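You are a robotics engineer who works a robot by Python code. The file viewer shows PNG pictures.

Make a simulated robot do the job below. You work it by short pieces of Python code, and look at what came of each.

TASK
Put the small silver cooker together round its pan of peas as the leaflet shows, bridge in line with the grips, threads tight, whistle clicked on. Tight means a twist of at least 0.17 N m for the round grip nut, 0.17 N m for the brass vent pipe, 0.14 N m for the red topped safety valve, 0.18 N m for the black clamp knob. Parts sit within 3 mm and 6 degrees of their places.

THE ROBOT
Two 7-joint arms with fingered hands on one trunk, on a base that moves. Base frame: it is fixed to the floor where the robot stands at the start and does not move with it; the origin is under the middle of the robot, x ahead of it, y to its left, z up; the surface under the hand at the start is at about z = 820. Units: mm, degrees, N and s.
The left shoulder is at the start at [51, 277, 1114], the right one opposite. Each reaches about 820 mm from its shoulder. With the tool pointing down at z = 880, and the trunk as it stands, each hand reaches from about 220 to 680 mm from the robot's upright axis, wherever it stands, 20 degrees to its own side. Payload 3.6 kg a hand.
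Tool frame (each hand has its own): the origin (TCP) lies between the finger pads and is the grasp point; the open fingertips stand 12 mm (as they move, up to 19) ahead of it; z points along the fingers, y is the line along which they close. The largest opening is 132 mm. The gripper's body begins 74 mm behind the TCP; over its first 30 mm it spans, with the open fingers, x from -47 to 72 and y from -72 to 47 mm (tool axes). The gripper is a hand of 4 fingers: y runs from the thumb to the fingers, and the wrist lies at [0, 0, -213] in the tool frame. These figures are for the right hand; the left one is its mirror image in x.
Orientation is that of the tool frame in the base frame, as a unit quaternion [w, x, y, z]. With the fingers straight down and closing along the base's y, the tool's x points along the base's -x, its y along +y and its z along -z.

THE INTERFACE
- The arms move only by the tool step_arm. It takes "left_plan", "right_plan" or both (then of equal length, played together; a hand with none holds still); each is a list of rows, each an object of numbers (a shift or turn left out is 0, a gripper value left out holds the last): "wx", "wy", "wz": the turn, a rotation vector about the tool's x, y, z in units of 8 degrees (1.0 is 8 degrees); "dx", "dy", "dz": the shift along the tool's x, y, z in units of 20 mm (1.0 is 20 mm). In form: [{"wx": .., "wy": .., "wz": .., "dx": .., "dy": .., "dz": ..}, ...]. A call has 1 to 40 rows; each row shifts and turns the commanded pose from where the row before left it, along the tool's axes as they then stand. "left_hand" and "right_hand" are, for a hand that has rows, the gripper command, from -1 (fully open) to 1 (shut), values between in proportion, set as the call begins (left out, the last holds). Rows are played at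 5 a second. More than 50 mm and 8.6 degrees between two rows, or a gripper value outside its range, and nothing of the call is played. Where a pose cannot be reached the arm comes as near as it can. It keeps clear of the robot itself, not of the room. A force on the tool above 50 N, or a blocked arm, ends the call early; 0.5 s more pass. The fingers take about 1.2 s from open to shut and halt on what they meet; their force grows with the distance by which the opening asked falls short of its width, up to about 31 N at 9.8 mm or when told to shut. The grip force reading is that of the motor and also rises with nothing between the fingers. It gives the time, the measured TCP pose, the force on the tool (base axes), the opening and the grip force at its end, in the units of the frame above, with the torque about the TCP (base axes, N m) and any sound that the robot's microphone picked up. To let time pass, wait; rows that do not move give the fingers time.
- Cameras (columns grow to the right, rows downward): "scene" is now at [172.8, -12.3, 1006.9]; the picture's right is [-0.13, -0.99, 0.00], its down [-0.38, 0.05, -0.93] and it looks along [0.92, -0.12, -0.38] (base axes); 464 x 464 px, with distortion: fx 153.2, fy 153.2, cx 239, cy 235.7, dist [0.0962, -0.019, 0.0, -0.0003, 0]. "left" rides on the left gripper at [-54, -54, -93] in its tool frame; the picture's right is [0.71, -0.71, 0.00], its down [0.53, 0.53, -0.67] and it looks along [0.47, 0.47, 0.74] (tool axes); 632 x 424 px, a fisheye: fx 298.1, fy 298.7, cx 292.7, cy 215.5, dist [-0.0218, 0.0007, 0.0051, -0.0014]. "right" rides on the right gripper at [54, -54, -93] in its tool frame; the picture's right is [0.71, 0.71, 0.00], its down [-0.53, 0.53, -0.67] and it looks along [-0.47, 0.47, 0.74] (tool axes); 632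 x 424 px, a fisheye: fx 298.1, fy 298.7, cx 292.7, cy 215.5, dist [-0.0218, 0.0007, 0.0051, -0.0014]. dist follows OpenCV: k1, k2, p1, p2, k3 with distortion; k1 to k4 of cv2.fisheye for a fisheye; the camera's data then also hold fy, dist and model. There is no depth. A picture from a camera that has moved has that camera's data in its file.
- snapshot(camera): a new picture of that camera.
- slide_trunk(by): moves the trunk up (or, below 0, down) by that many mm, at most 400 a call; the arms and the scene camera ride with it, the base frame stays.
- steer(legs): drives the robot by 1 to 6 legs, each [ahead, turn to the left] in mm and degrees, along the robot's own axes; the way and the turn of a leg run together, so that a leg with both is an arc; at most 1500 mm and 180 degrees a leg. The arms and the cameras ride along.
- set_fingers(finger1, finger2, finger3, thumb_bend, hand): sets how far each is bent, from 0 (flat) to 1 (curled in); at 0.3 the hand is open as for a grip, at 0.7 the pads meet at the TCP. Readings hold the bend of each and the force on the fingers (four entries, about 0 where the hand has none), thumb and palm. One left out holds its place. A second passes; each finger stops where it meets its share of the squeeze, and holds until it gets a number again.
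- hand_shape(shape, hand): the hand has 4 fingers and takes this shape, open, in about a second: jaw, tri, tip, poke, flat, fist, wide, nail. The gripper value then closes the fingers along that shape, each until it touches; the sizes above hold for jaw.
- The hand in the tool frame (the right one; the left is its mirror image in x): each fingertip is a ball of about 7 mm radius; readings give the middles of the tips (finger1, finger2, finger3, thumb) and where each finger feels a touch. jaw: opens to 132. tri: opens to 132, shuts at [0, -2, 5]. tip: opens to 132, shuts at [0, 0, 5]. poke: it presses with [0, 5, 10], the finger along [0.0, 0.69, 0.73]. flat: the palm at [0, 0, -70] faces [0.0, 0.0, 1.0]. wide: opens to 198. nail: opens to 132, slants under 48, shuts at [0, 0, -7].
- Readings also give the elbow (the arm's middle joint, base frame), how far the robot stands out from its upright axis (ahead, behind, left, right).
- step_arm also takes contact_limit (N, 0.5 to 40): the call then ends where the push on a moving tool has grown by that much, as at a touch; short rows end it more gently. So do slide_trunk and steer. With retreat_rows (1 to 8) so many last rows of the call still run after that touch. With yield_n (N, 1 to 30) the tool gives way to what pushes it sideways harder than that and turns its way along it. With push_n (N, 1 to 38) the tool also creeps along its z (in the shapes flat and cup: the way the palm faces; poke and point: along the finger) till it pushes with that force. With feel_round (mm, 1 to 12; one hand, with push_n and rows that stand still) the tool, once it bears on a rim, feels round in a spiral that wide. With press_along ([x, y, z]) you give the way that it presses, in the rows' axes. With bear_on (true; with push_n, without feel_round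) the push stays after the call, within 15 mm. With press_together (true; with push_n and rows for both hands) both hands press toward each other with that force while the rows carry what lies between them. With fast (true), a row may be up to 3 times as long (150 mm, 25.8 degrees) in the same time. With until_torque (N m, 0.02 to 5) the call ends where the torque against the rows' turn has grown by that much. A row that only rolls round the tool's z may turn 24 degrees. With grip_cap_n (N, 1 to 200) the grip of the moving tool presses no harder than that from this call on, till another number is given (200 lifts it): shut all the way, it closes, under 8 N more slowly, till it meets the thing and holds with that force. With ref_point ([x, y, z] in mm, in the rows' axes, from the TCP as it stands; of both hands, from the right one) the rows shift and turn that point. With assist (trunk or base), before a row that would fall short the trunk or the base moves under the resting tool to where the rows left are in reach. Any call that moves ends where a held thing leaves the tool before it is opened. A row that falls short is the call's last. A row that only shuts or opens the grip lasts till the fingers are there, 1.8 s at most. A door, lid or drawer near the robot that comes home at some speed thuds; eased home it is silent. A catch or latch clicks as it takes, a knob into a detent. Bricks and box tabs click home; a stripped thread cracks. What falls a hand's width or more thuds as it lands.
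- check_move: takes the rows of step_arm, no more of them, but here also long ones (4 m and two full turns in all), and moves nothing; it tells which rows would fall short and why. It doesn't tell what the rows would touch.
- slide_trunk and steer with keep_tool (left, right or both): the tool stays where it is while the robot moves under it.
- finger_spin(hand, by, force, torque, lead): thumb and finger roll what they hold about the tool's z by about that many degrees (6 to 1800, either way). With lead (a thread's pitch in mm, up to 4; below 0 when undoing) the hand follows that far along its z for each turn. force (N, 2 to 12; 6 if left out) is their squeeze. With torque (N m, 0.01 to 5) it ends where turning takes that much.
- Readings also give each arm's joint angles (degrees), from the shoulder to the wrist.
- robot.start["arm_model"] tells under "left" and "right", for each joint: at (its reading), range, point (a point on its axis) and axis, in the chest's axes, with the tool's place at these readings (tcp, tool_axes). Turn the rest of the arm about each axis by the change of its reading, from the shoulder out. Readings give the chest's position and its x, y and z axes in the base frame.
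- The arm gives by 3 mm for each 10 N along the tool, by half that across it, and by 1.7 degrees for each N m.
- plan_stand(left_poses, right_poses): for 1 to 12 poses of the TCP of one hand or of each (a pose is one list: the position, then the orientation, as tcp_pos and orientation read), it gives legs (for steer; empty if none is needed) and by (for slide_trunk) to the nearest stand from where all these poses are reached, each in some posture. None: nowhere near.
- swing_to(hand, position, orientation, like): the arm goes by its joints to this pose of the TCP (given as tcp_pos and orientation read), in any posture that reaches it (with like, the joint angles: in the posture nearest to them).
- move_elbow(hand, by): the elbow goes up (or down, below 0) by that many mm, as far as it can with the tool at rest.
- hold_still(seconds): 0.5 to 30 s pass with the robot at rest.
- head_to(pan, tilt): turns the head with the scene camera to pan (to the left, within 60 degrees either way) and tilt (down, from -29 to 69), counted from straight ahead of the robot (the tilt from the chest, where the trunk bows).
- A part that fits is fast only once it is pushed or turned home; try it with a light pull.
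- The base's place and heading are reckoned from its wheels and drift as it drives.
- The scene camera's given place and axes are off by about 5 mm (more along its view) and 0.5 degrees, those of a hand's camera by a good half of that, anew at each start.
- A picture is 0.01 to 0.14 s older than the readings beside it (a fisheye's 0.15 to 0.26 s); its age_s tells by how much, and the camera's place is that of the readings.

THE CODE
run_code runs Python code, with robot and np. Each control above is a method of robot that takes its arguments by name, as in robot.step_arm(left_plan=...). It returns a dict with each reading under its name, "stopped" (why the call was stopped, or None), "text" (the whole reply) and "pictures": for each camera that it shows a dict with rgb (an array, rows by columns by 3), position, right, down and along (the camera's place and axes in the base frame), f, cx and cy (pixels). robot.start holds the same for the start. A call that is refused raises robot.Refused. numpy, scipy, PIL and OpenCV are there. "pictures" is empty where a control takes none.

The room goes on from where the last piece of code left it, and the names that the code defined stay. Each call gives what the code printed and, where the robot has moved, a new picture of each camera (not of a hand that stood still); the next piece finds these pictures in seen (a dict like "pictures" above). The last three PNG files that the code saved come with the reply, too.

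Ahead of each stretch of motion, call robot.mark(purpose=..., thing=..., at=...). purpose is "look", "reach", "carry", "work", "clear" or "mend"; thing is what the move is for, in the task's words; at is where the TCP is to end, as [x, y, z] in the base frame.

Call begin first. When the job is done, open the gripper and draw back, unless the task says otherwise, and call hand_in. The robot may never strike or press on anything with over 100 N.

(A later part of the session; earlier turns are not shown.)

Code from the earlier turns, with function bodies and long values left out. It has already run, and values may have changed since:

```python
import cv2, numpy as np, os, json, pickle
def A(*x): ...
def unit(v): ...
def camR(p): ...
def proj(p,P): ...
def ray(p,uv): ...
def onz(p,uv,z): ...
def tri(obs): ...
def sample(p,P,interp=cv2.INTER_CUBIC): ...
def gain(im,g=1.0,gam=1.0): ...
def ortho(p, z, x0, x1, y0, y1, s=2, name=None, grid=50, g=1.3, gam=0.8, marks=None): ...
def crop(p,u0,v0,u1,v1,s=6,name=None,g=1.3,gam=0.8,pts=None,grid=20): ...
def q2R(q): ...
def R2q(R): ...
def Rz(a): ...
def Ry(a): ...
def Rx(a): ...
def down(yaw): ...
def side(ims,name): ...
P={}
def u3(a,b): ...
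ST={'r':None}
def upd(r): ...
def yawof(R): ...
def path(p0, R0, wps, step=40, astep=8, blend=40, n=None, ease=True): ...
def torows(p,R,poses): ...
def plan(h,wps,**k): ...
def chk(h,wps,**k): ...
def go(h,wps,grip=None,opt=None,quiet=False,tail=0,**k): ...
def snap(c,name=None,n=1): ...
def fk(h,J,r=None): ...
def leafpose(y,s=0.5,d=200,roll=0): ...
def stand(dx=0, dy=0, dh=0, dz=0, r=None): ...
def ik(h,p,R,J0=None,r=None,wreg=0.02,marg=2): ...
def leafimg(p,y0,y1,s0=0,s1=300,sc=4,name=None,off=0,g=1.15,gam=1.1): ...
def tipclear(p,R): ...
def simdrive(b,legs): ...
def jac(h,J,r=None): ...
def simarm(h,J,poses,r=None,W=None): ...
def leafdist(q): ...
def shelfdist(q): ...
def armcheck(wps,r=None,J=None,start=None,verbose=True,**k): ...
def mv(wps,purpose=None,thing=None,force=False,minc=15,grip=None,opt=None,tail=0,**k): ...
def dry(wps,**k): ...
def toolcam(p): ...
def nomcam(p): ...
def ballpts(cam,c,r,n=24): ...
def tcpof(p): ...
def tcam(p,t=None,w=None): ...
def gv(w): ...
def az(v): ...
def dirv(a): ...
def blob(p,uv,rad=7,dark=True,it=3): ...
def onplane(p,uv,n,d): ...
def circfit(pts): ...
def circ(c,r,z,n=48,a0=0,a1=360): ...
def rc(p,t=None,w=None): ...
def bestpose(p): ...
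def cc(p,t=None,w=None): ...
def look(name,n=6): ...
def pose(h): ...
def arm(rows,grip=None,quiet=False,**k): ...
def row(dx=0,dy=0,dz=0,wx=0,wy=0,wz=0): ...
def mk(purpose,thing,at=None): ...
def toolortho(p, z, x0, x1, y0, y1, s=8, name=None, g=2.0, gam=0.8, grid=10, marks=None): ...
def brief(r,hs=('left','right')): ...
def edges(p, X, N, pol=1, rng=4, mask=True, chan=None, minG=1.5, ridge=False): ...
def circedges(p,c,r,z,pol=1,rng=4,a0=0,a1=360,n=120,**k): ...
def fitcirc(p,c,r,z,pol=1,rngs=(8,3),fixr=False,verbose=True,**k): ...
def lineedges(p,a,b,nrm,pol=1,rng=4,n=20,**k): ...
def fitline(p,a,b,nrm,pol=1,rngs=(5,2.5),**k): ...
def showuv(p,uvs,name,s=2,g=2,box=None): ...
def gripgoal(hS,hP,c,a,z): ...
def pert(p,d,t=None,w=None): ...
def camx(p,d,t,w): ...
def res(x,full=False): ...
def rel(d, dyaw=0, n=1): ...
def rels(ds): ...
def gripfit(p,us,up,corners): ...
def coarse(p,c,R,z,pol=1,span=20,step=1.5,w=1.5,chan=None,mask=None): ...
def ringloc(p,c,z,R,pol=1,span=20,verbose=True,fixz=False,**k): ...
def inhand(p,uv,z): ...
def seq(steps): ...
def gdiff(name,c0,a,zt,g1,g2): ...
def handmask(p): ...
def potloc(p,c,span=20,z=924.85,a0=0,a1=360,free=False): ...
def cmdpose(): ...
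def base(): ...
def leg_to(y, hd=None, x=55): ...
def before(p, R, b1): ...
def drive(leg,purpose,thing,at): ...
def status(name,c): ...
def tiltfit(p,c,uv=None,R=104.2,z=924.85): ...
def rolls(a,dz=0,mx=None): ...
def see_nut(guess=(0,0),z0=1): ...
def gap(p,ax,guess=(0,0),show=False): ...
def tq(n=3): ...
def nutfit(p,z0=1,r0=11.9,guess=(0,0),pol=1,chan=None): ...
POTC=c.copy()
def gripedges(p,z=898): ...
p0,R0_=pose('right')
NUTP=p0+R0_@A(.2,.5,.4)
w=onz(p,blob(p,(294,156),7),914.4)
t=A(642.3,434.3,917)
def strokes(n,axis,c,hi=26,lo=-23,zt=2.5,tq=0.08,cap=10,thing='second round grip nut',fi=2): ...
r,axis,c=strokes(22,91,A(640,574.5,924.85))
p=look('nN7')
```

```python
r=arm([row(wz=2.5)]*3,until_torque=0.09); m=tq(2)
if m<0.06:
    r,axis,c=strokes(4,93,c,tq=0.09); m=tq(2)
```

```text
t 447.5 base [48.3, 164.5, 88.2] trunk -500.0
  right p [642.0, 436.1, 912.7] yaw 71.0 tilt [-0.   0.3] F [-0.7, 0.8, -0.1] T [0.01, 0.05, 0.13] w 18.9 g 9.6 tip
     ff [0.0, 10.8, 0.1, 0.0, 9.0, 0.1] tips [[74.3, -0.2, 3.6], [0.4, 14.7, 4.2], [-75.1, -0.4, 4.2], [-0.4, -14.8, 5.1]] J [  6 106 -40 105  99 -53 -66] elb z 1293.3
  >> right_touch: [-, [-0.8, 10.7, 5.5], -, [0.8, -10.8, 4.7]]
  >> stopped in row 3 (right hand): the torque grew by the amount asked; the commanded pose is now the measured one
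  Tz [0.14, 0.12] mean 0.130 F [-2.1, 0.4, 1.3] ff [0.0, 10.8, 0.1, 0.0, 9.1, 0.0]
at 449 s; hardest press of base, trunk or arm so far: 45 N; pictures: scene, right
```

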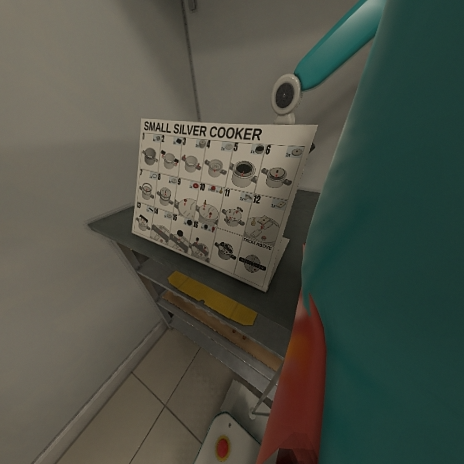

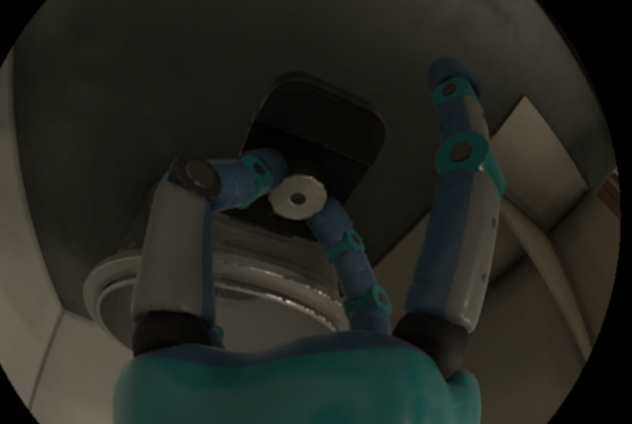

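```python
p,nf=see_nut(z0=2.5); NUTP=p['tp']+p['tR']@nf; p0,R0_=pose('right'); print(NUTP)
r=arm([row()],grip=gv(29),quiet=True)
r=mv([(p0+A(0,0,25),None),(p0+A(0,0,42),down(54))],'work','second round grip nut',step=12,blend=8)
r=upd(robot.hand_shape(shape='jaw',hand='right'))
r=arm([row(),row(),row()],grip=gv(29),quiet=True); print(r['right_width'])
r=mv([(A(NUTP[0],NUTP[1],923),down(54))],step=10,tail=1,quiet=True)
p,nf=see_nut(z0=12); print(nf,p['tp'],p['tp']+p['tR']@nf); crop(p,230,120,380,270,4,'a.png',g=3,grid=20)
```

```text
[641.91 434.44 911.75]
clear: shelf 99 leaflet arm 81 hand 91 | elbow z 1295..1328 end [ 627.  194. 1329.] J [  7. 112. -39. 107. 106. -55. -51.] err 0.0
t 451.4 base [48.3, 164.5, 88.2] trunk -500.0
  right p [641.8, 434.9, 956.7] yaw 53.9 tilt [-0.2  0.2] F [0.0, -0.3, -0.2] T [-0.02, 0.02, -0.04] w 28.8 g 0.1 tip
     ff [0.0, 0.1, 0.0, 0.1, 0.0, 0.1] tips [[95.9, -0.1, -9.4], [-0.1, 20.9, 6.1], [-95.7, 0.0, -9.8], [0.7, -20.6, 5.0]] J [  7 114 -39 107 107 -54 -52] elb z 1332.7
29.1
Traceback (most recent call last):
  File "code101", line 7, in <module>
    r=mv([(A(NUTP[0],NUTP[1],923),down(54))],step=10,tail=1,quiet=True)
TypeError: path() got an unexpected keyword argument 'quiet'
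at 455 s; hardest press of base, trunk or arm so far: 45 N; pictures: scene, right
```

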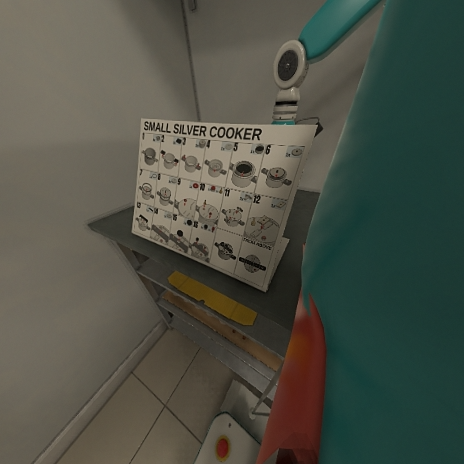

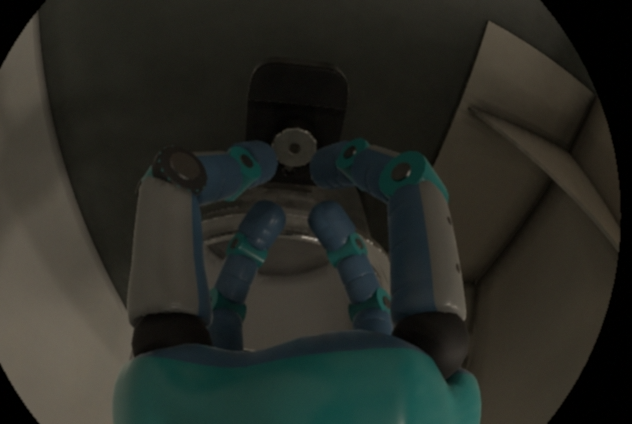

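```python
r=mv([(A(NUTP[0],NUTP[1],923),down(53))],step=10,tail=1)
p,nf=see_nut(z0=12); print(nf,p['tp'],p['tp']+p['tR']@nf)
if np.hypot(*nf[:2])<5 and 8<nf[2]<16:
    r=arm([row(dx=nf[0]*.7,dy=nf[1]*.7,dz=2),row(dz=(nf[2]-4.8)/2),row(dz=(nf[2]-4.8)/2)],contact_limit=2.5)
p,nf=see_nut(z0=3); print(nf); crop(p,230,120,380,270,4,'a.png',g=3,grid=20)
```

```text
clear: shelf 102 leaflet arm 81 hand 92 | elbow z 1300..1325 end [ 635.  197. 1301.] J [  6. 107. -39. 105. 100. -54. -48.] err 0.0
t 456.5 base [48.3, 164.5, 88.2] trunk -500.0
  right p [643.5, 433.5, 921.7] yaw 53.2 tilt [-0.3 -0. ] F [1.4, -0.4, -0.2] T [-0.02, -0.01, -0.03] w 28.7 g 0.1 jaw
     ff [0.1, 0.0, 0.1, 0.1, 0.0, 0.0] tips [[20.8, -0.6, 4.8], [-0.4, 21.4, 5.2], [-21.3, 0.0, 5.2], [0.0, -21.3, 6.2]] J [  6 108 -40 106 101 -53 -49] elb z 1304.8
[ 0.33 -0.04 11.15] [643.03 432.73 922.63] [642.82 432.46 911.48]
t 457.4 base [48.3, 164.5, 88.2] trunk -500.0
  right p [641.7, 433.8, 914.8] yaw 53.2 tilt [-0.3 -0. ] F [-0.6, 0.7, 0.4] T [-0.07, -0.02, -0.01] w 28.7 g 0.0 jaw
     ff [0.6, 0.0, 0.0, 0.0, 0.0, 0.1] tips [[20.8, -0.6, 4.8], [-0.4, 21.4, 5.2], [-21.3, 0.0, 5.2], [0.0, -21.3, 6.2]] J [  6 107 -40 105 100 -53 -48] elb z 1297.4
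  >> right_touch: [[22.6, -3.8, 10.5], -, -, -]
[-0.91  0.01  5.14]
at 457 s; hardest press of base, trunk or arm so far: 45 N; pictures: scene, right, a.png
```

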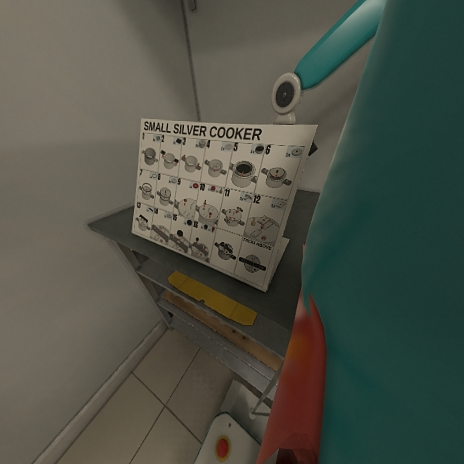

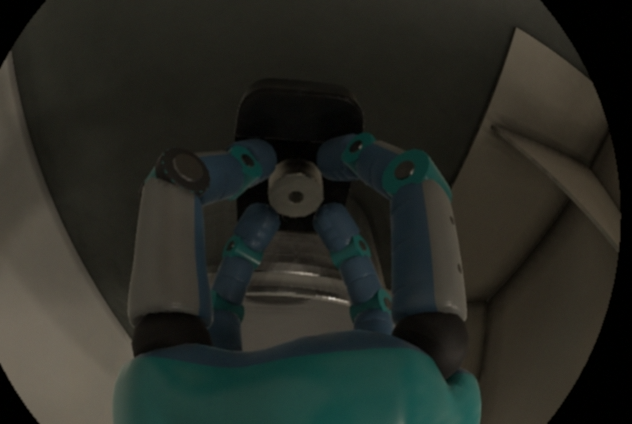

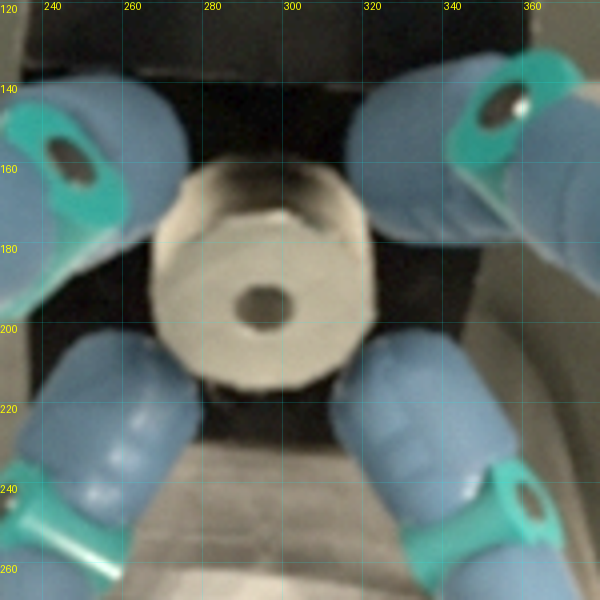

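```python
r=arm([row(),row(dz=1.5),row()],grip=gv(24.5),quiet=True); print(r['right_finger forces'])
r=arm([row(),row()],grip=1.0,grip_cap_n=22)
r=arm([row(wz=2)]*10,until_torque=0.2)
m=tq(3)
for k in range(3):
    if m>0.215 or yawof(pose('right')[1])<30: break
    r=arm([row(wz=1.2),row(wz=1.2)],quiet=True); print(yawof(q2R(r['right_orientation']))); m=tq(3)
p,nf=see_nut(z0=2); print(nf,p['tp']+p['tR']@nf); crop(p,230,120,380,270,4,'a.png',g=3,grid=20)
```

```text
[2.6, 3.1, 3.9, 0.0, 1.5, 0.0]
t 459.4 base [48.3, 164.5, 88.2] trunk -500.0
  right p [640.6, 434.3, 912.5] yaw 53.0 tilt [-0.3  0. ] F [2.4, 2.4, 1.6] T [0.06, -0.03, -0.16] w 26.8 g 21.9 jaw
     ff [16.7, 17.6, 18.9, 0.0, 15.8, 0.0] tips [[14.1, -0.5, 2.4], [0.3, 15.7, 3.0], [-16.4, -0.2, 2.9], [0.1, -15.3, 2.9]] J [  6 106 -40 105 100 -53 -48] elb z 1296.4
  >> left_mean force: [-0.04, 0.09, -0.03]
  >> right_mean force: [0.67, 1.91, 1.72]
  >> right_touch: [[11.1, -0.6, 3.2], [0.1, 11.9, 2.8], [-12.7, 1.1, 2.9], [-1.0, -10.9, 3.2]]
t 462.4 base [48.3, 164.5, 88.2] trunk -500.0
  right p [640.1, 434.1, 912.3] yaw 39.3 tilt [0.2 0.1] F [-1.2, 1.5, 1.3] T [-0.01, 0.03, 0.11] w 25.8 g 22.2 jaw
     ff [17.1, 17.6, 17.8, 0.0, 15.7, 0.1] tips [[14.1, -0.5, 2.4], [0.6, 15.3, 2.3], [-14.7, 0.6, 2.4], [0.1, -15.3, 2.9]] J [  6 106 -40 106  99 -53 -33] elb z 1296.4
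  >> right_touch: [[11.0, -0.2, 2.9], [-0.9, 11.1, 2.5], [-12.1, 0.2, 2.7], [-0.2, -11.4, 3.4]]
  >> stopped in row 9 (right hand): the torque grew by the amount asked; the commanded pose is now the measured one
  Tz [0.11, 0.19, 0.11] mean 0.137 F [-1.9, 2.4, 2.3] ff [17.2, 17.8, 17.9, 0.0, 15.6, 0.0]
37.08702766152981
  Tz [0.18, 0.27, 0.22] mean 0.223 F [-1.8, 2.0, 1.9] ff [17.2, 17.5, 18.0, 0.0, 15.1, 0.0]
[-0.12 -0.8   0.59] [641.18 432.93 912.43]
at 466 s; hardest press of base, trunk or arm so far: 45 N; pictures: scene, right, a.png
```

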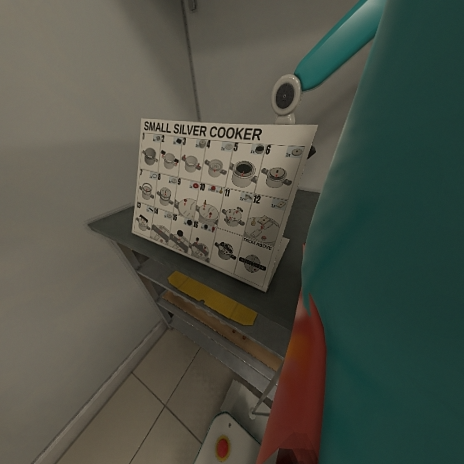

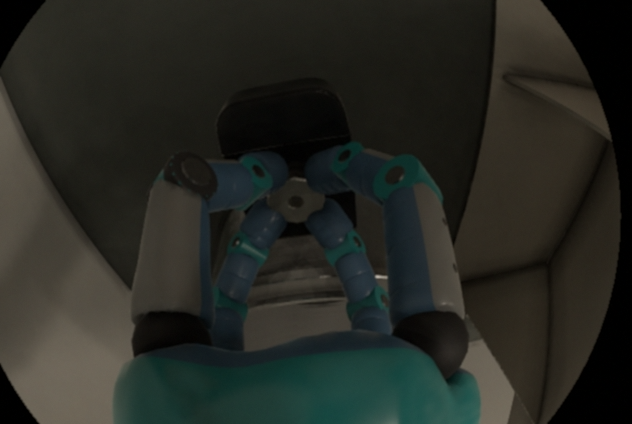

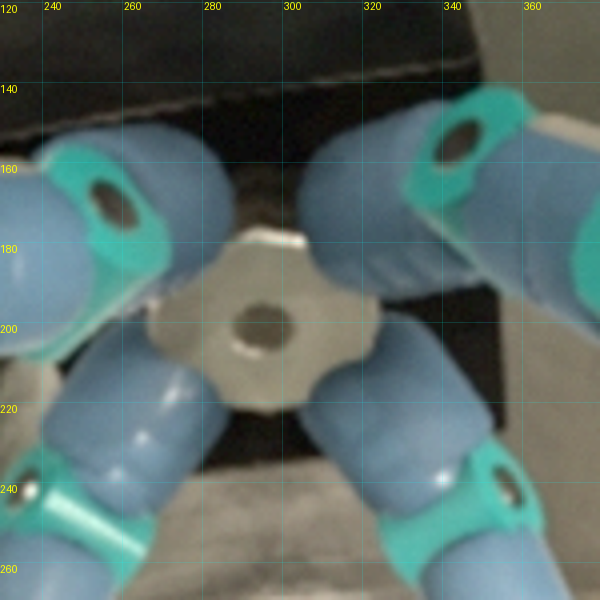

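```python
m=tq(6)
if m<0.22:
    r=arm([row(wz=.8),row(wz=.8)],quiet=True); m=tq(6)
print(yawof(pose('right')[1]))
```

```text
Tz [0.23, 0.2, 0.21, 0.23, 0.24, 0.22] mean 0.222 F [-1.0, 2.7, 1.8] ff [17.3, 17.3, 17.9, 0.0, 14.6, 0.0]
37.08702766152981
at 469 s; hardest press of base, trunk or arm so far: 45 N; pictures: scene
```

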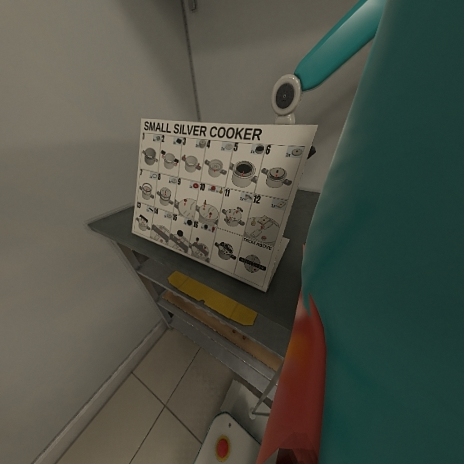

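```python
mk('clear','second round grip nut',[635,480,1005])
r=arm([row()],grip=gv(28),quiet=True); print(r['right_finger forces'],r['right_force'])
p0,R0_=pose('right')
r=mv([(p0+A(0,0,45),None),(A(636,480,1005),down(20))],blend=25)
p=look('pot6'); POTC=potloc(p,(640,574.5))
# trivet from the nut pictures
a=cc(P['n1a']); b=cc(P['n1d']); d_=cc(P['n1c'])
for z in (838,842,846):
    print(z); 
    for q in (a,b,d_): fitcirc(q,(459,-313),79,z,pol=0,rngs=(8,3))
    for q in (b,d_): fitcirc(q,(459,-313),21.5,z,pol=0,rngs=(8,3))
side([crop(P['s1'],275,40,335,100,9,grid=10),crop(P['s2'],380,60,440,120,9,grid=10)],'a.png')
crop(P['s0_scene'],320,220,450,280,9,'b.png',grid=10)
```

```text
[0.9, 1.2, 0.8, 0.0, 0.6, 0.0] [-1.2, 0.8, 1.1]
clear: shelf 101 leaflet arm 79 hand 70 | elbow z 1305..1326 end [ 634.  204. 1306.] J [ 15. 107. -31. 102. 104. -71. -15.] err 0.0
t 471.7 base [48.3, 164.5, 88.2] trunk -500.0
  right p [636.2, 478.5, 1006.5] yaw 19.6 tilt [-0.2  0.2] F [-0.4, 0.2, -0.3] T [0.02, -0.01, 0.03] w 27.9 g 0.0 jaw
     ff [0.0, 0.0, 0.0, 0.0, 0.0, 0.1] tips [[21.1, 0.5, 5.6], [-0.4, 20.8, 4.9], [-19.9, -0.2, 5.6], [0.5, -20.8, 5.0]] J [ 14 108 -31 102 105 -70 -15] elb z 1313.6
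  look pot6 tcp [ 636.9  478.1 1006.9] yaw 19.6 tilt [-0.1  0.2]
  pot centre [638.43 572.17] free fit [638.45 572.26 104.31] n 56 rms 0.23
838
  circle [ 461.33 -312.9 ] r 80.66 z 838 n 77 inl 77 med 0.16
  circle [ 466.31 -311.6 ] r 81.98 z 838 n 80 inl 72 med 0.24
  circle [ 468.11 -313.36] r 84.54 z 838 n 39 inl 36 med 0.40
  circle [ 464.97 -311.94] r 20.96 z 838 n 120 inl 96 med 0.35
  circle [ 466.7  -312.32] r 20.48 z 838 n 120 inl 87 med 0.48
842
  circle [ 458.1 -313.3] r 78.92 z 842 n 77 inl 77 med 0.16
  circle [ 462.21 -311.31] r 79.77 z 842 n 81 inl 72 med 0.25
  circle [ 462.7  -312.04] r 80.09 z 842 n 46 inl 41 med 0.19
  circle [ 460.88 -311.61] r 20.39 z 842 n 120 inl 97 med 0.34
  circle [ 460.57 -311.86] r 19.65 z 842 n 120 inl 91 med 0.46
846
  circle [ 454.87 -313.7 ] r 77.17 z 846 n 77 inl 77 med 0.15
  circle [ 458.08 -310.99] r 77.55 z 846 n 80 inl 72 med 0.24
  circle [ 456.5  -311.81] r 76.89 z 846 n 45 inl 41 med 0.28
  circle [ 456.8  -311.28] r 19.83 z 846 n 120 inl 100 med 0.33
  circle [ 454.47 -311.27] r 18.79 z 846 n 114 inl 90 med 0.40
at 472 s; hardest press of base, trunk or arm so far: 45 N; pictures: scene, right, a.png, b.png
```

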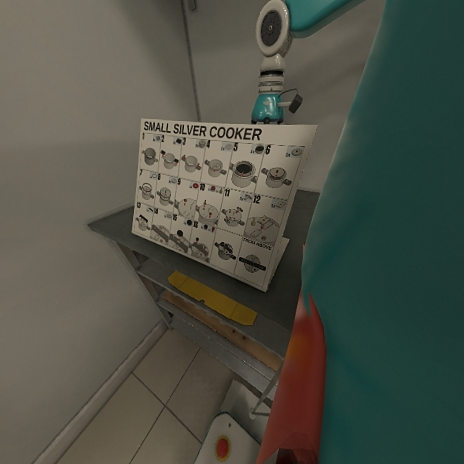

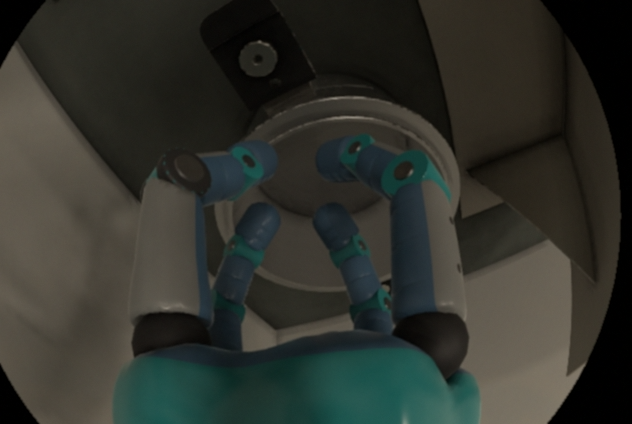

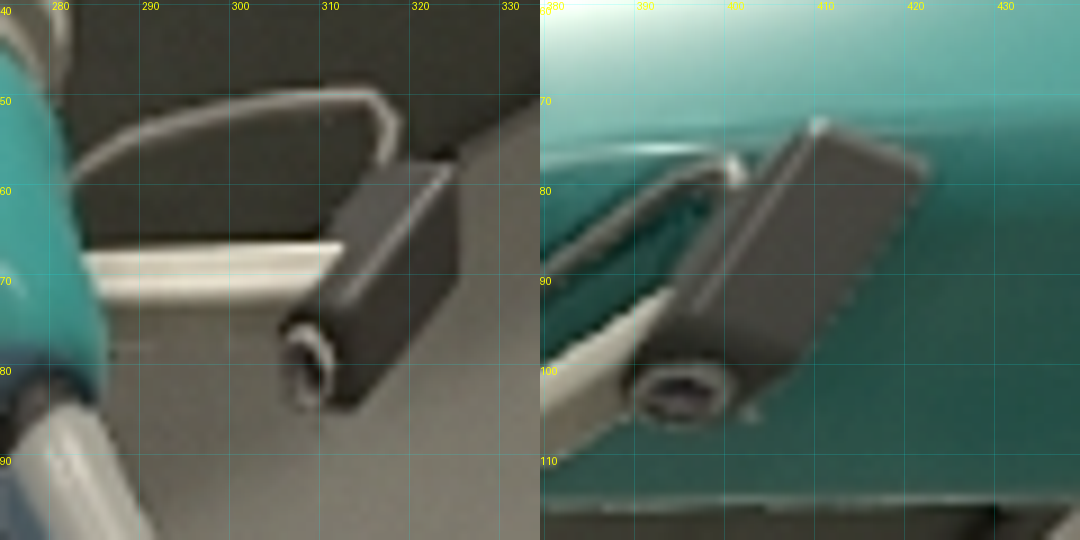

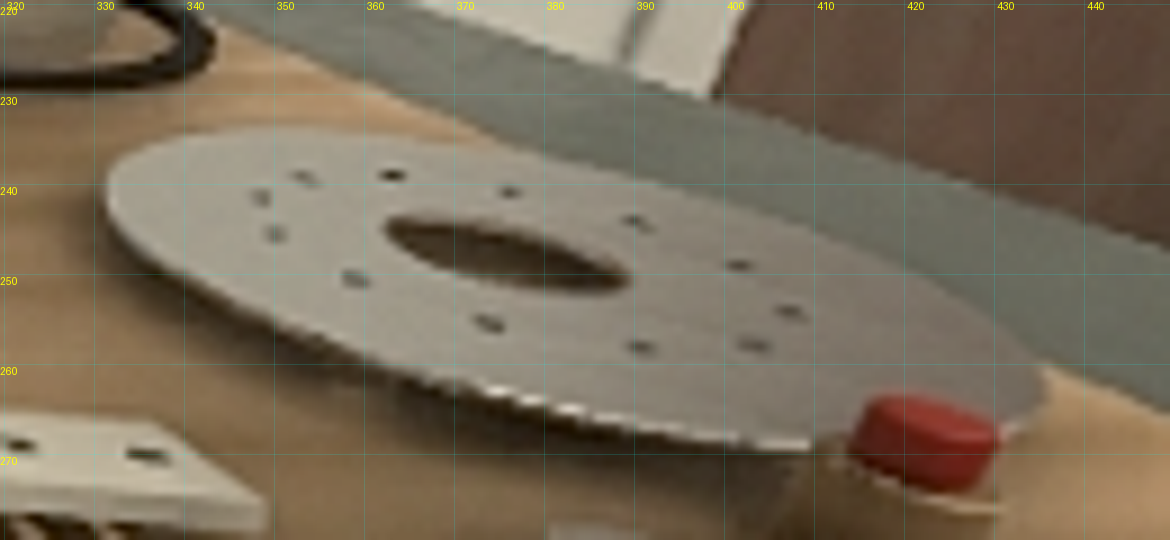

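```python
ims=[crop(P[k],0,0,632,424,2,g=1.5,grid=0) for k in ('lf1','lf2','lf3')]
ims[0].save('a.png'); ims[1].save('b.png'); ims[2].save('c.png')
```

```text
at 472 s; hardest press of base, trunk or arm so far: 45 N; pictures: a.png, b.png, c.png
```

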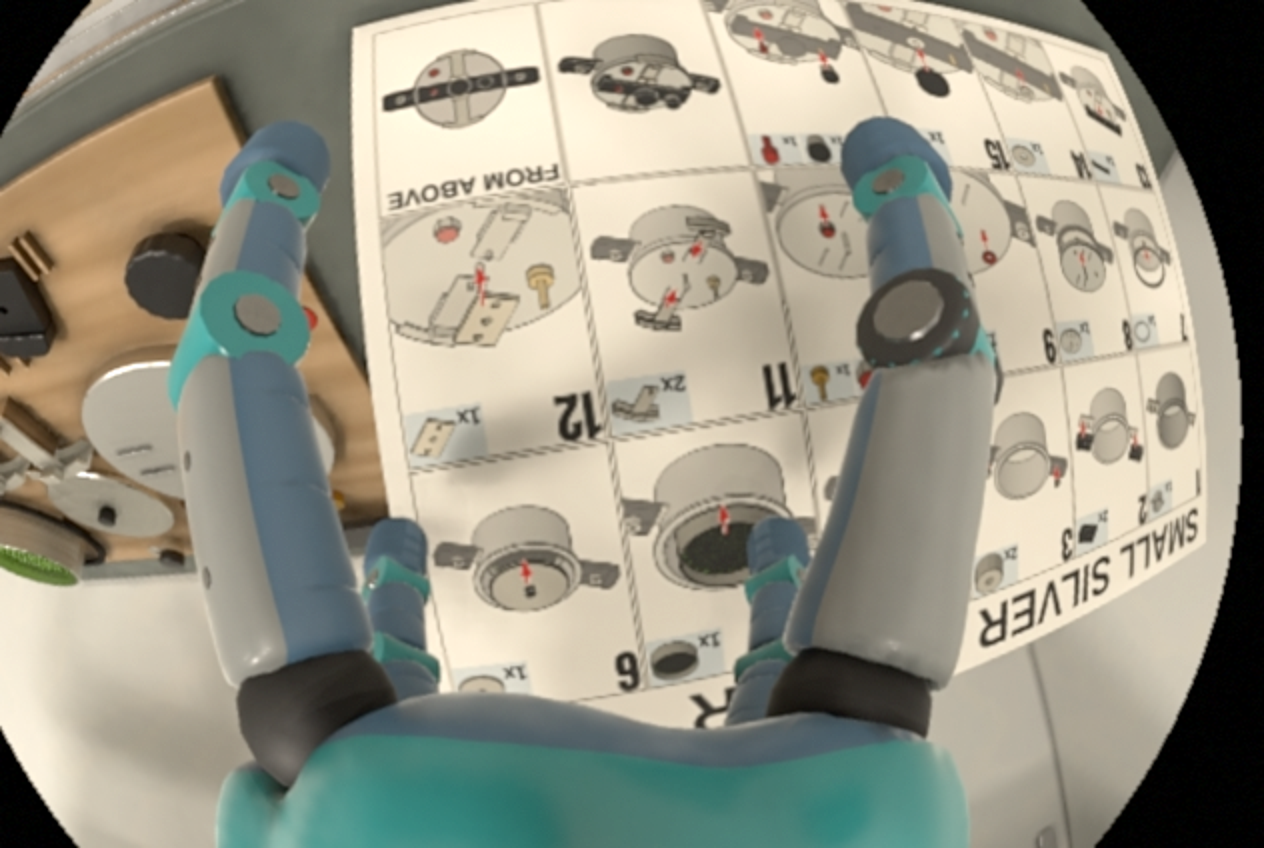

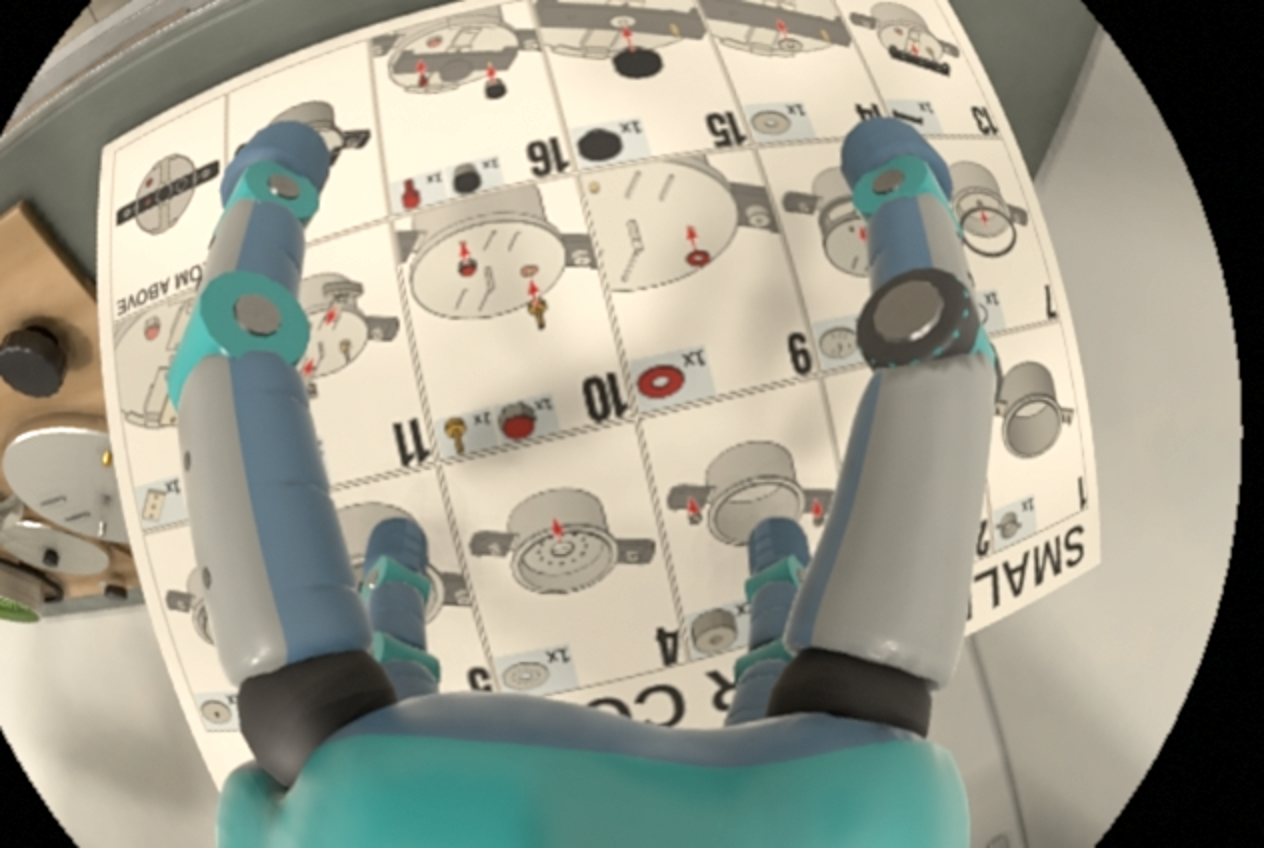

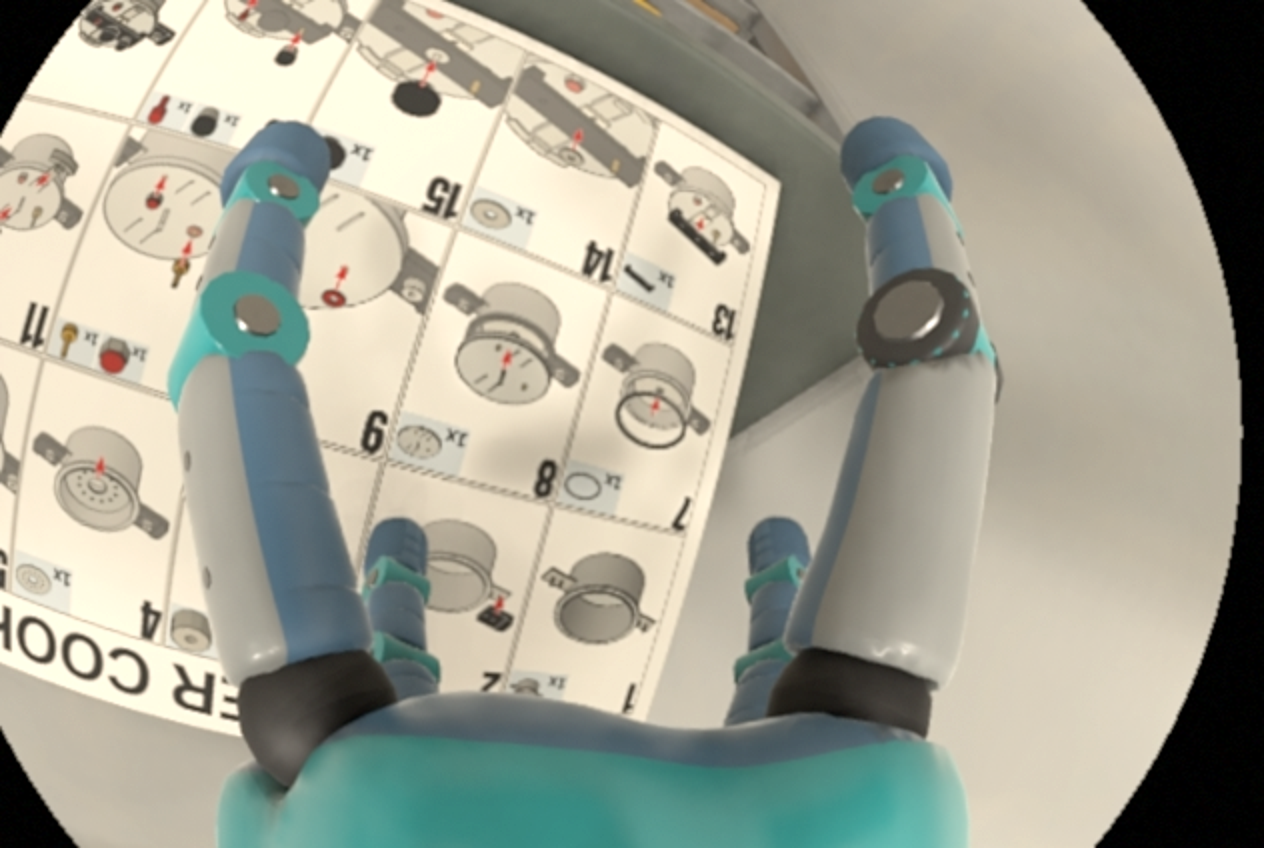

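```python
for k in ('b1','b2','b3','pot6'):
    print(k, cc(P[k])['tp'], yawof(cc(P[k])['tR']), P[k]['st']['robot x, y, heading'])
ortho(cc(P['b3']),843,300,850,-450,250,2,'a.png',g=1.4)
crop(P['b3'],0,0,632,424,2,'b.png',g=1.5,grid=0)
crop(P['pot6'],0,0,632,424,2,'c.png',g=1.5,grid=0)
```

```text
b1 [ 678.84 -154.73 1081.69] 0.6192792967531766 [48.4, -287.6, 89.2]
b2 [ 647.49 -235.16 1006.25] 0.4431147932945676 [64.8, -575.0, 91.7]
b3 [ 623.32 -259.14 1004.29] 18.87733685299846 [64.7, -628.0, 93.7]
pot6 [ 636.89  478.07 1006.89] 19.596770248207026 [48.3, 164.5, 88.2]
at 472 s; hardest press of base, trunk or arm so far: 45 N; pictures: a.png, b.png, c.png
```

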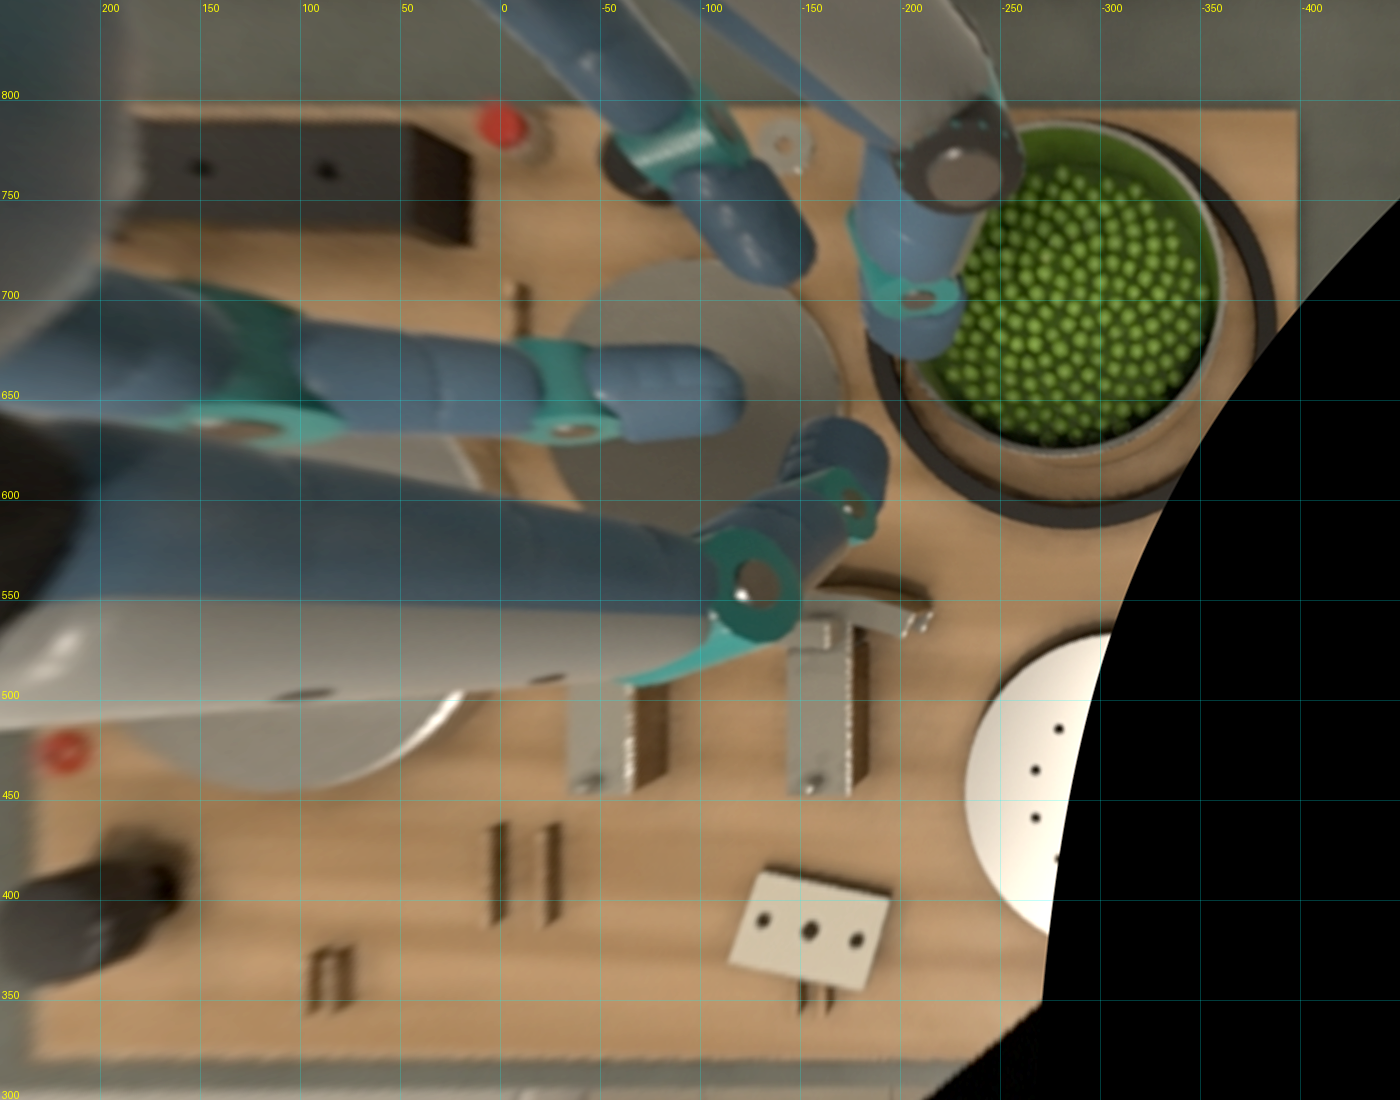

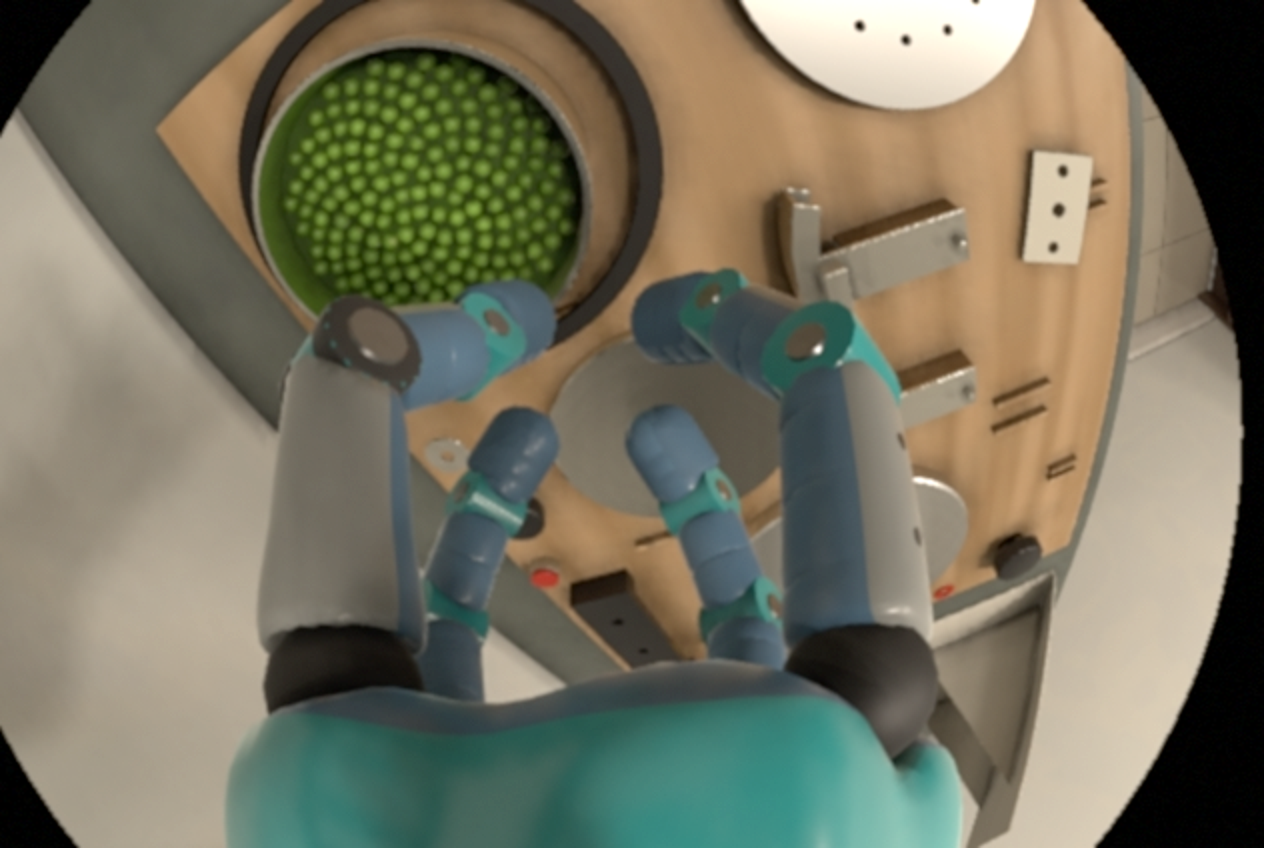

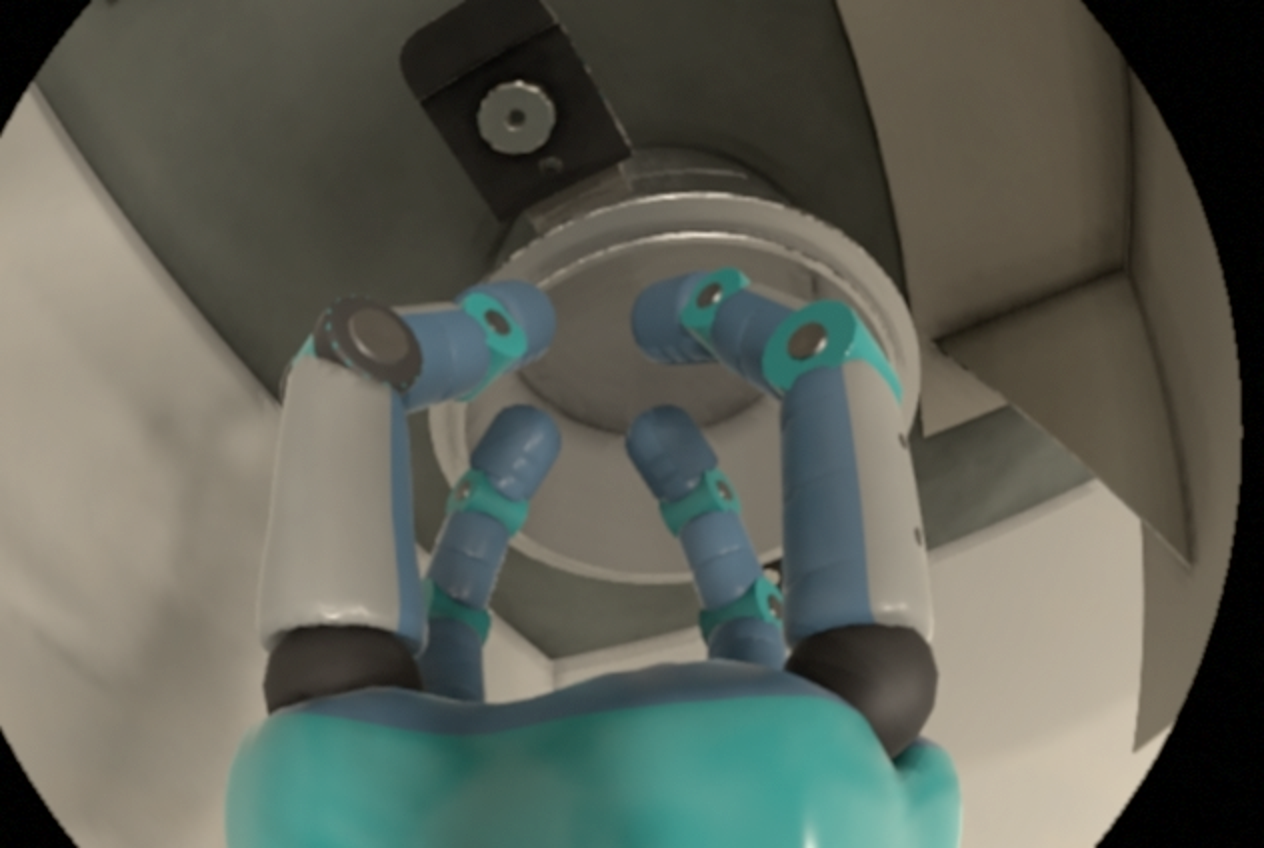

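```python
for k in P:
    p=P[k]
    if p.get('model')=='fisheye' and 'st' in p:
        try:
            q=cc(p); uv=proj(q,A(457,-313,843)); d=np.linalg.norm(q['position']-A(457,-313,843))
            if d<480: print(k,q['tp'].round(),uv.round(),round(d),p['st']['robot x, y, heading'])
        except Exception as e: print(k,e)
    elif p.get('model')!='fisheye':
        print('scene',k,A(p['position']).round(),proj(p,A(457,-313,843)).round())
```

```text
scene s0_scene [ 173.  -12. 1007.] [356. 249.]
scene s1 [ 146.   68. 1019.] [-14928. -14931.]
scene s2 [ 161.    8. 1068.] [-14928. -14931.]
scene s3 [ 161.  -15. 1176.] [319. 241.]
scene s4 [ 141.  404. 1182.] [-14928. -14931.]
b1 [ 679. -155. 1082.] [ 341. -147.] 388 [48.4, -287.6, 89.2]
scene s5 [ 130. -168. 1110.] [380. 275.]
b1tip [ 679. -155. 1080.] [ 340. -147.] 386 [48.4, -287.5, 89.2]
gA1 [388.  34. 952.] [-30.  83.] 398 [48.4, -287.5, 89.2]
gA2 [397.  37. 868.] [-91.  98.] 359 [48.4, -287.5, 89.2]
gA3 [392.  40. 842.] [-114.  117.] 354 [48.4, -287.5, 89.2]
gA4 [393.  38. 843.] [-112.  115.] 352 [48.4, -287.5, 89.2]
gA5 [392.  37. 894.] [-73.  89.] 369 [48.4, -287.5, 89.2]
gB1 [373. -57. 900.] [113. 295.] 358 [55.2, -346.4, 90.4]
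gB2 [362. -61. 849.] [113. 339.] 343 [55.2, -346.4, 90.4]
gB3 [363. -61. 846.] [110. 341.] 341 [55.2, -346.4, 90.4]
gB4 [365. -61. 895.] [122. 303.] 358 [55.2, -346.4, 90.4]
b2 [ 647. -235. 1006.] [ 397. -105.] 293 [64.8, -575.0, 91.7]
n1a [ 350. -263.  928.] [136. 142.] 232 [64.8, -574.9, 91.7]
n1b [ 347. -232.  860.] [ 54. 166.] 185 [64.8, -574.9, 91.7]
n1c [ 350. -232.  843.] [ 39. 182.] 172 [64.8, -574.9, 91.7]
n1d [ 351. -231.  891.] [ 82. 135.] 203 [64.8, -574.9, 91.7]
b3 [ 623. -259. 1004.] [445. -29.] 289 [64.7, -628.0, 93.7]
n2a [ 334. -321.  883.] [176. 258.] 228 [64.7, -627.6, 93.8]
n2b [ 332. -328.  856.] [179. 297.] 219 [64.7, -627.5, 93.7]
n2c [ 344. -345.  861.] [117. 234.] 195 [64.7, -627.5, 93.7]
n2d [ 347. -345.  843.] [109. 256.] 184 [64.7, -627.5, 93.7]
n2e [ 348. -346.  893.] [139. 202.] 214 [64.7, -627.5, 93.7]
at 472 s; hardest press of base, trunk or arm so far: 45 N; pictures: none, as the robot has not moved
```

```python
crop(P['n1a'],0,0,632,424,2,'a.png',g=1.0,gam=1,grid=0)
crop(P['n2e'],0,0,632,424,2,'b.png',g=1.0,gam=1,grid=0)
side([crop(P['n2d'],0,100,240,380,3,g=1.1,grid=0),crop(P['s5'],320,215,440,335,6,g=1.1,grid=0)],'c.png')
```

```text
at 472 s; hardest press of base, trunk or arm so far: 45 N; pictures: a.png, b.png, c.png
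```

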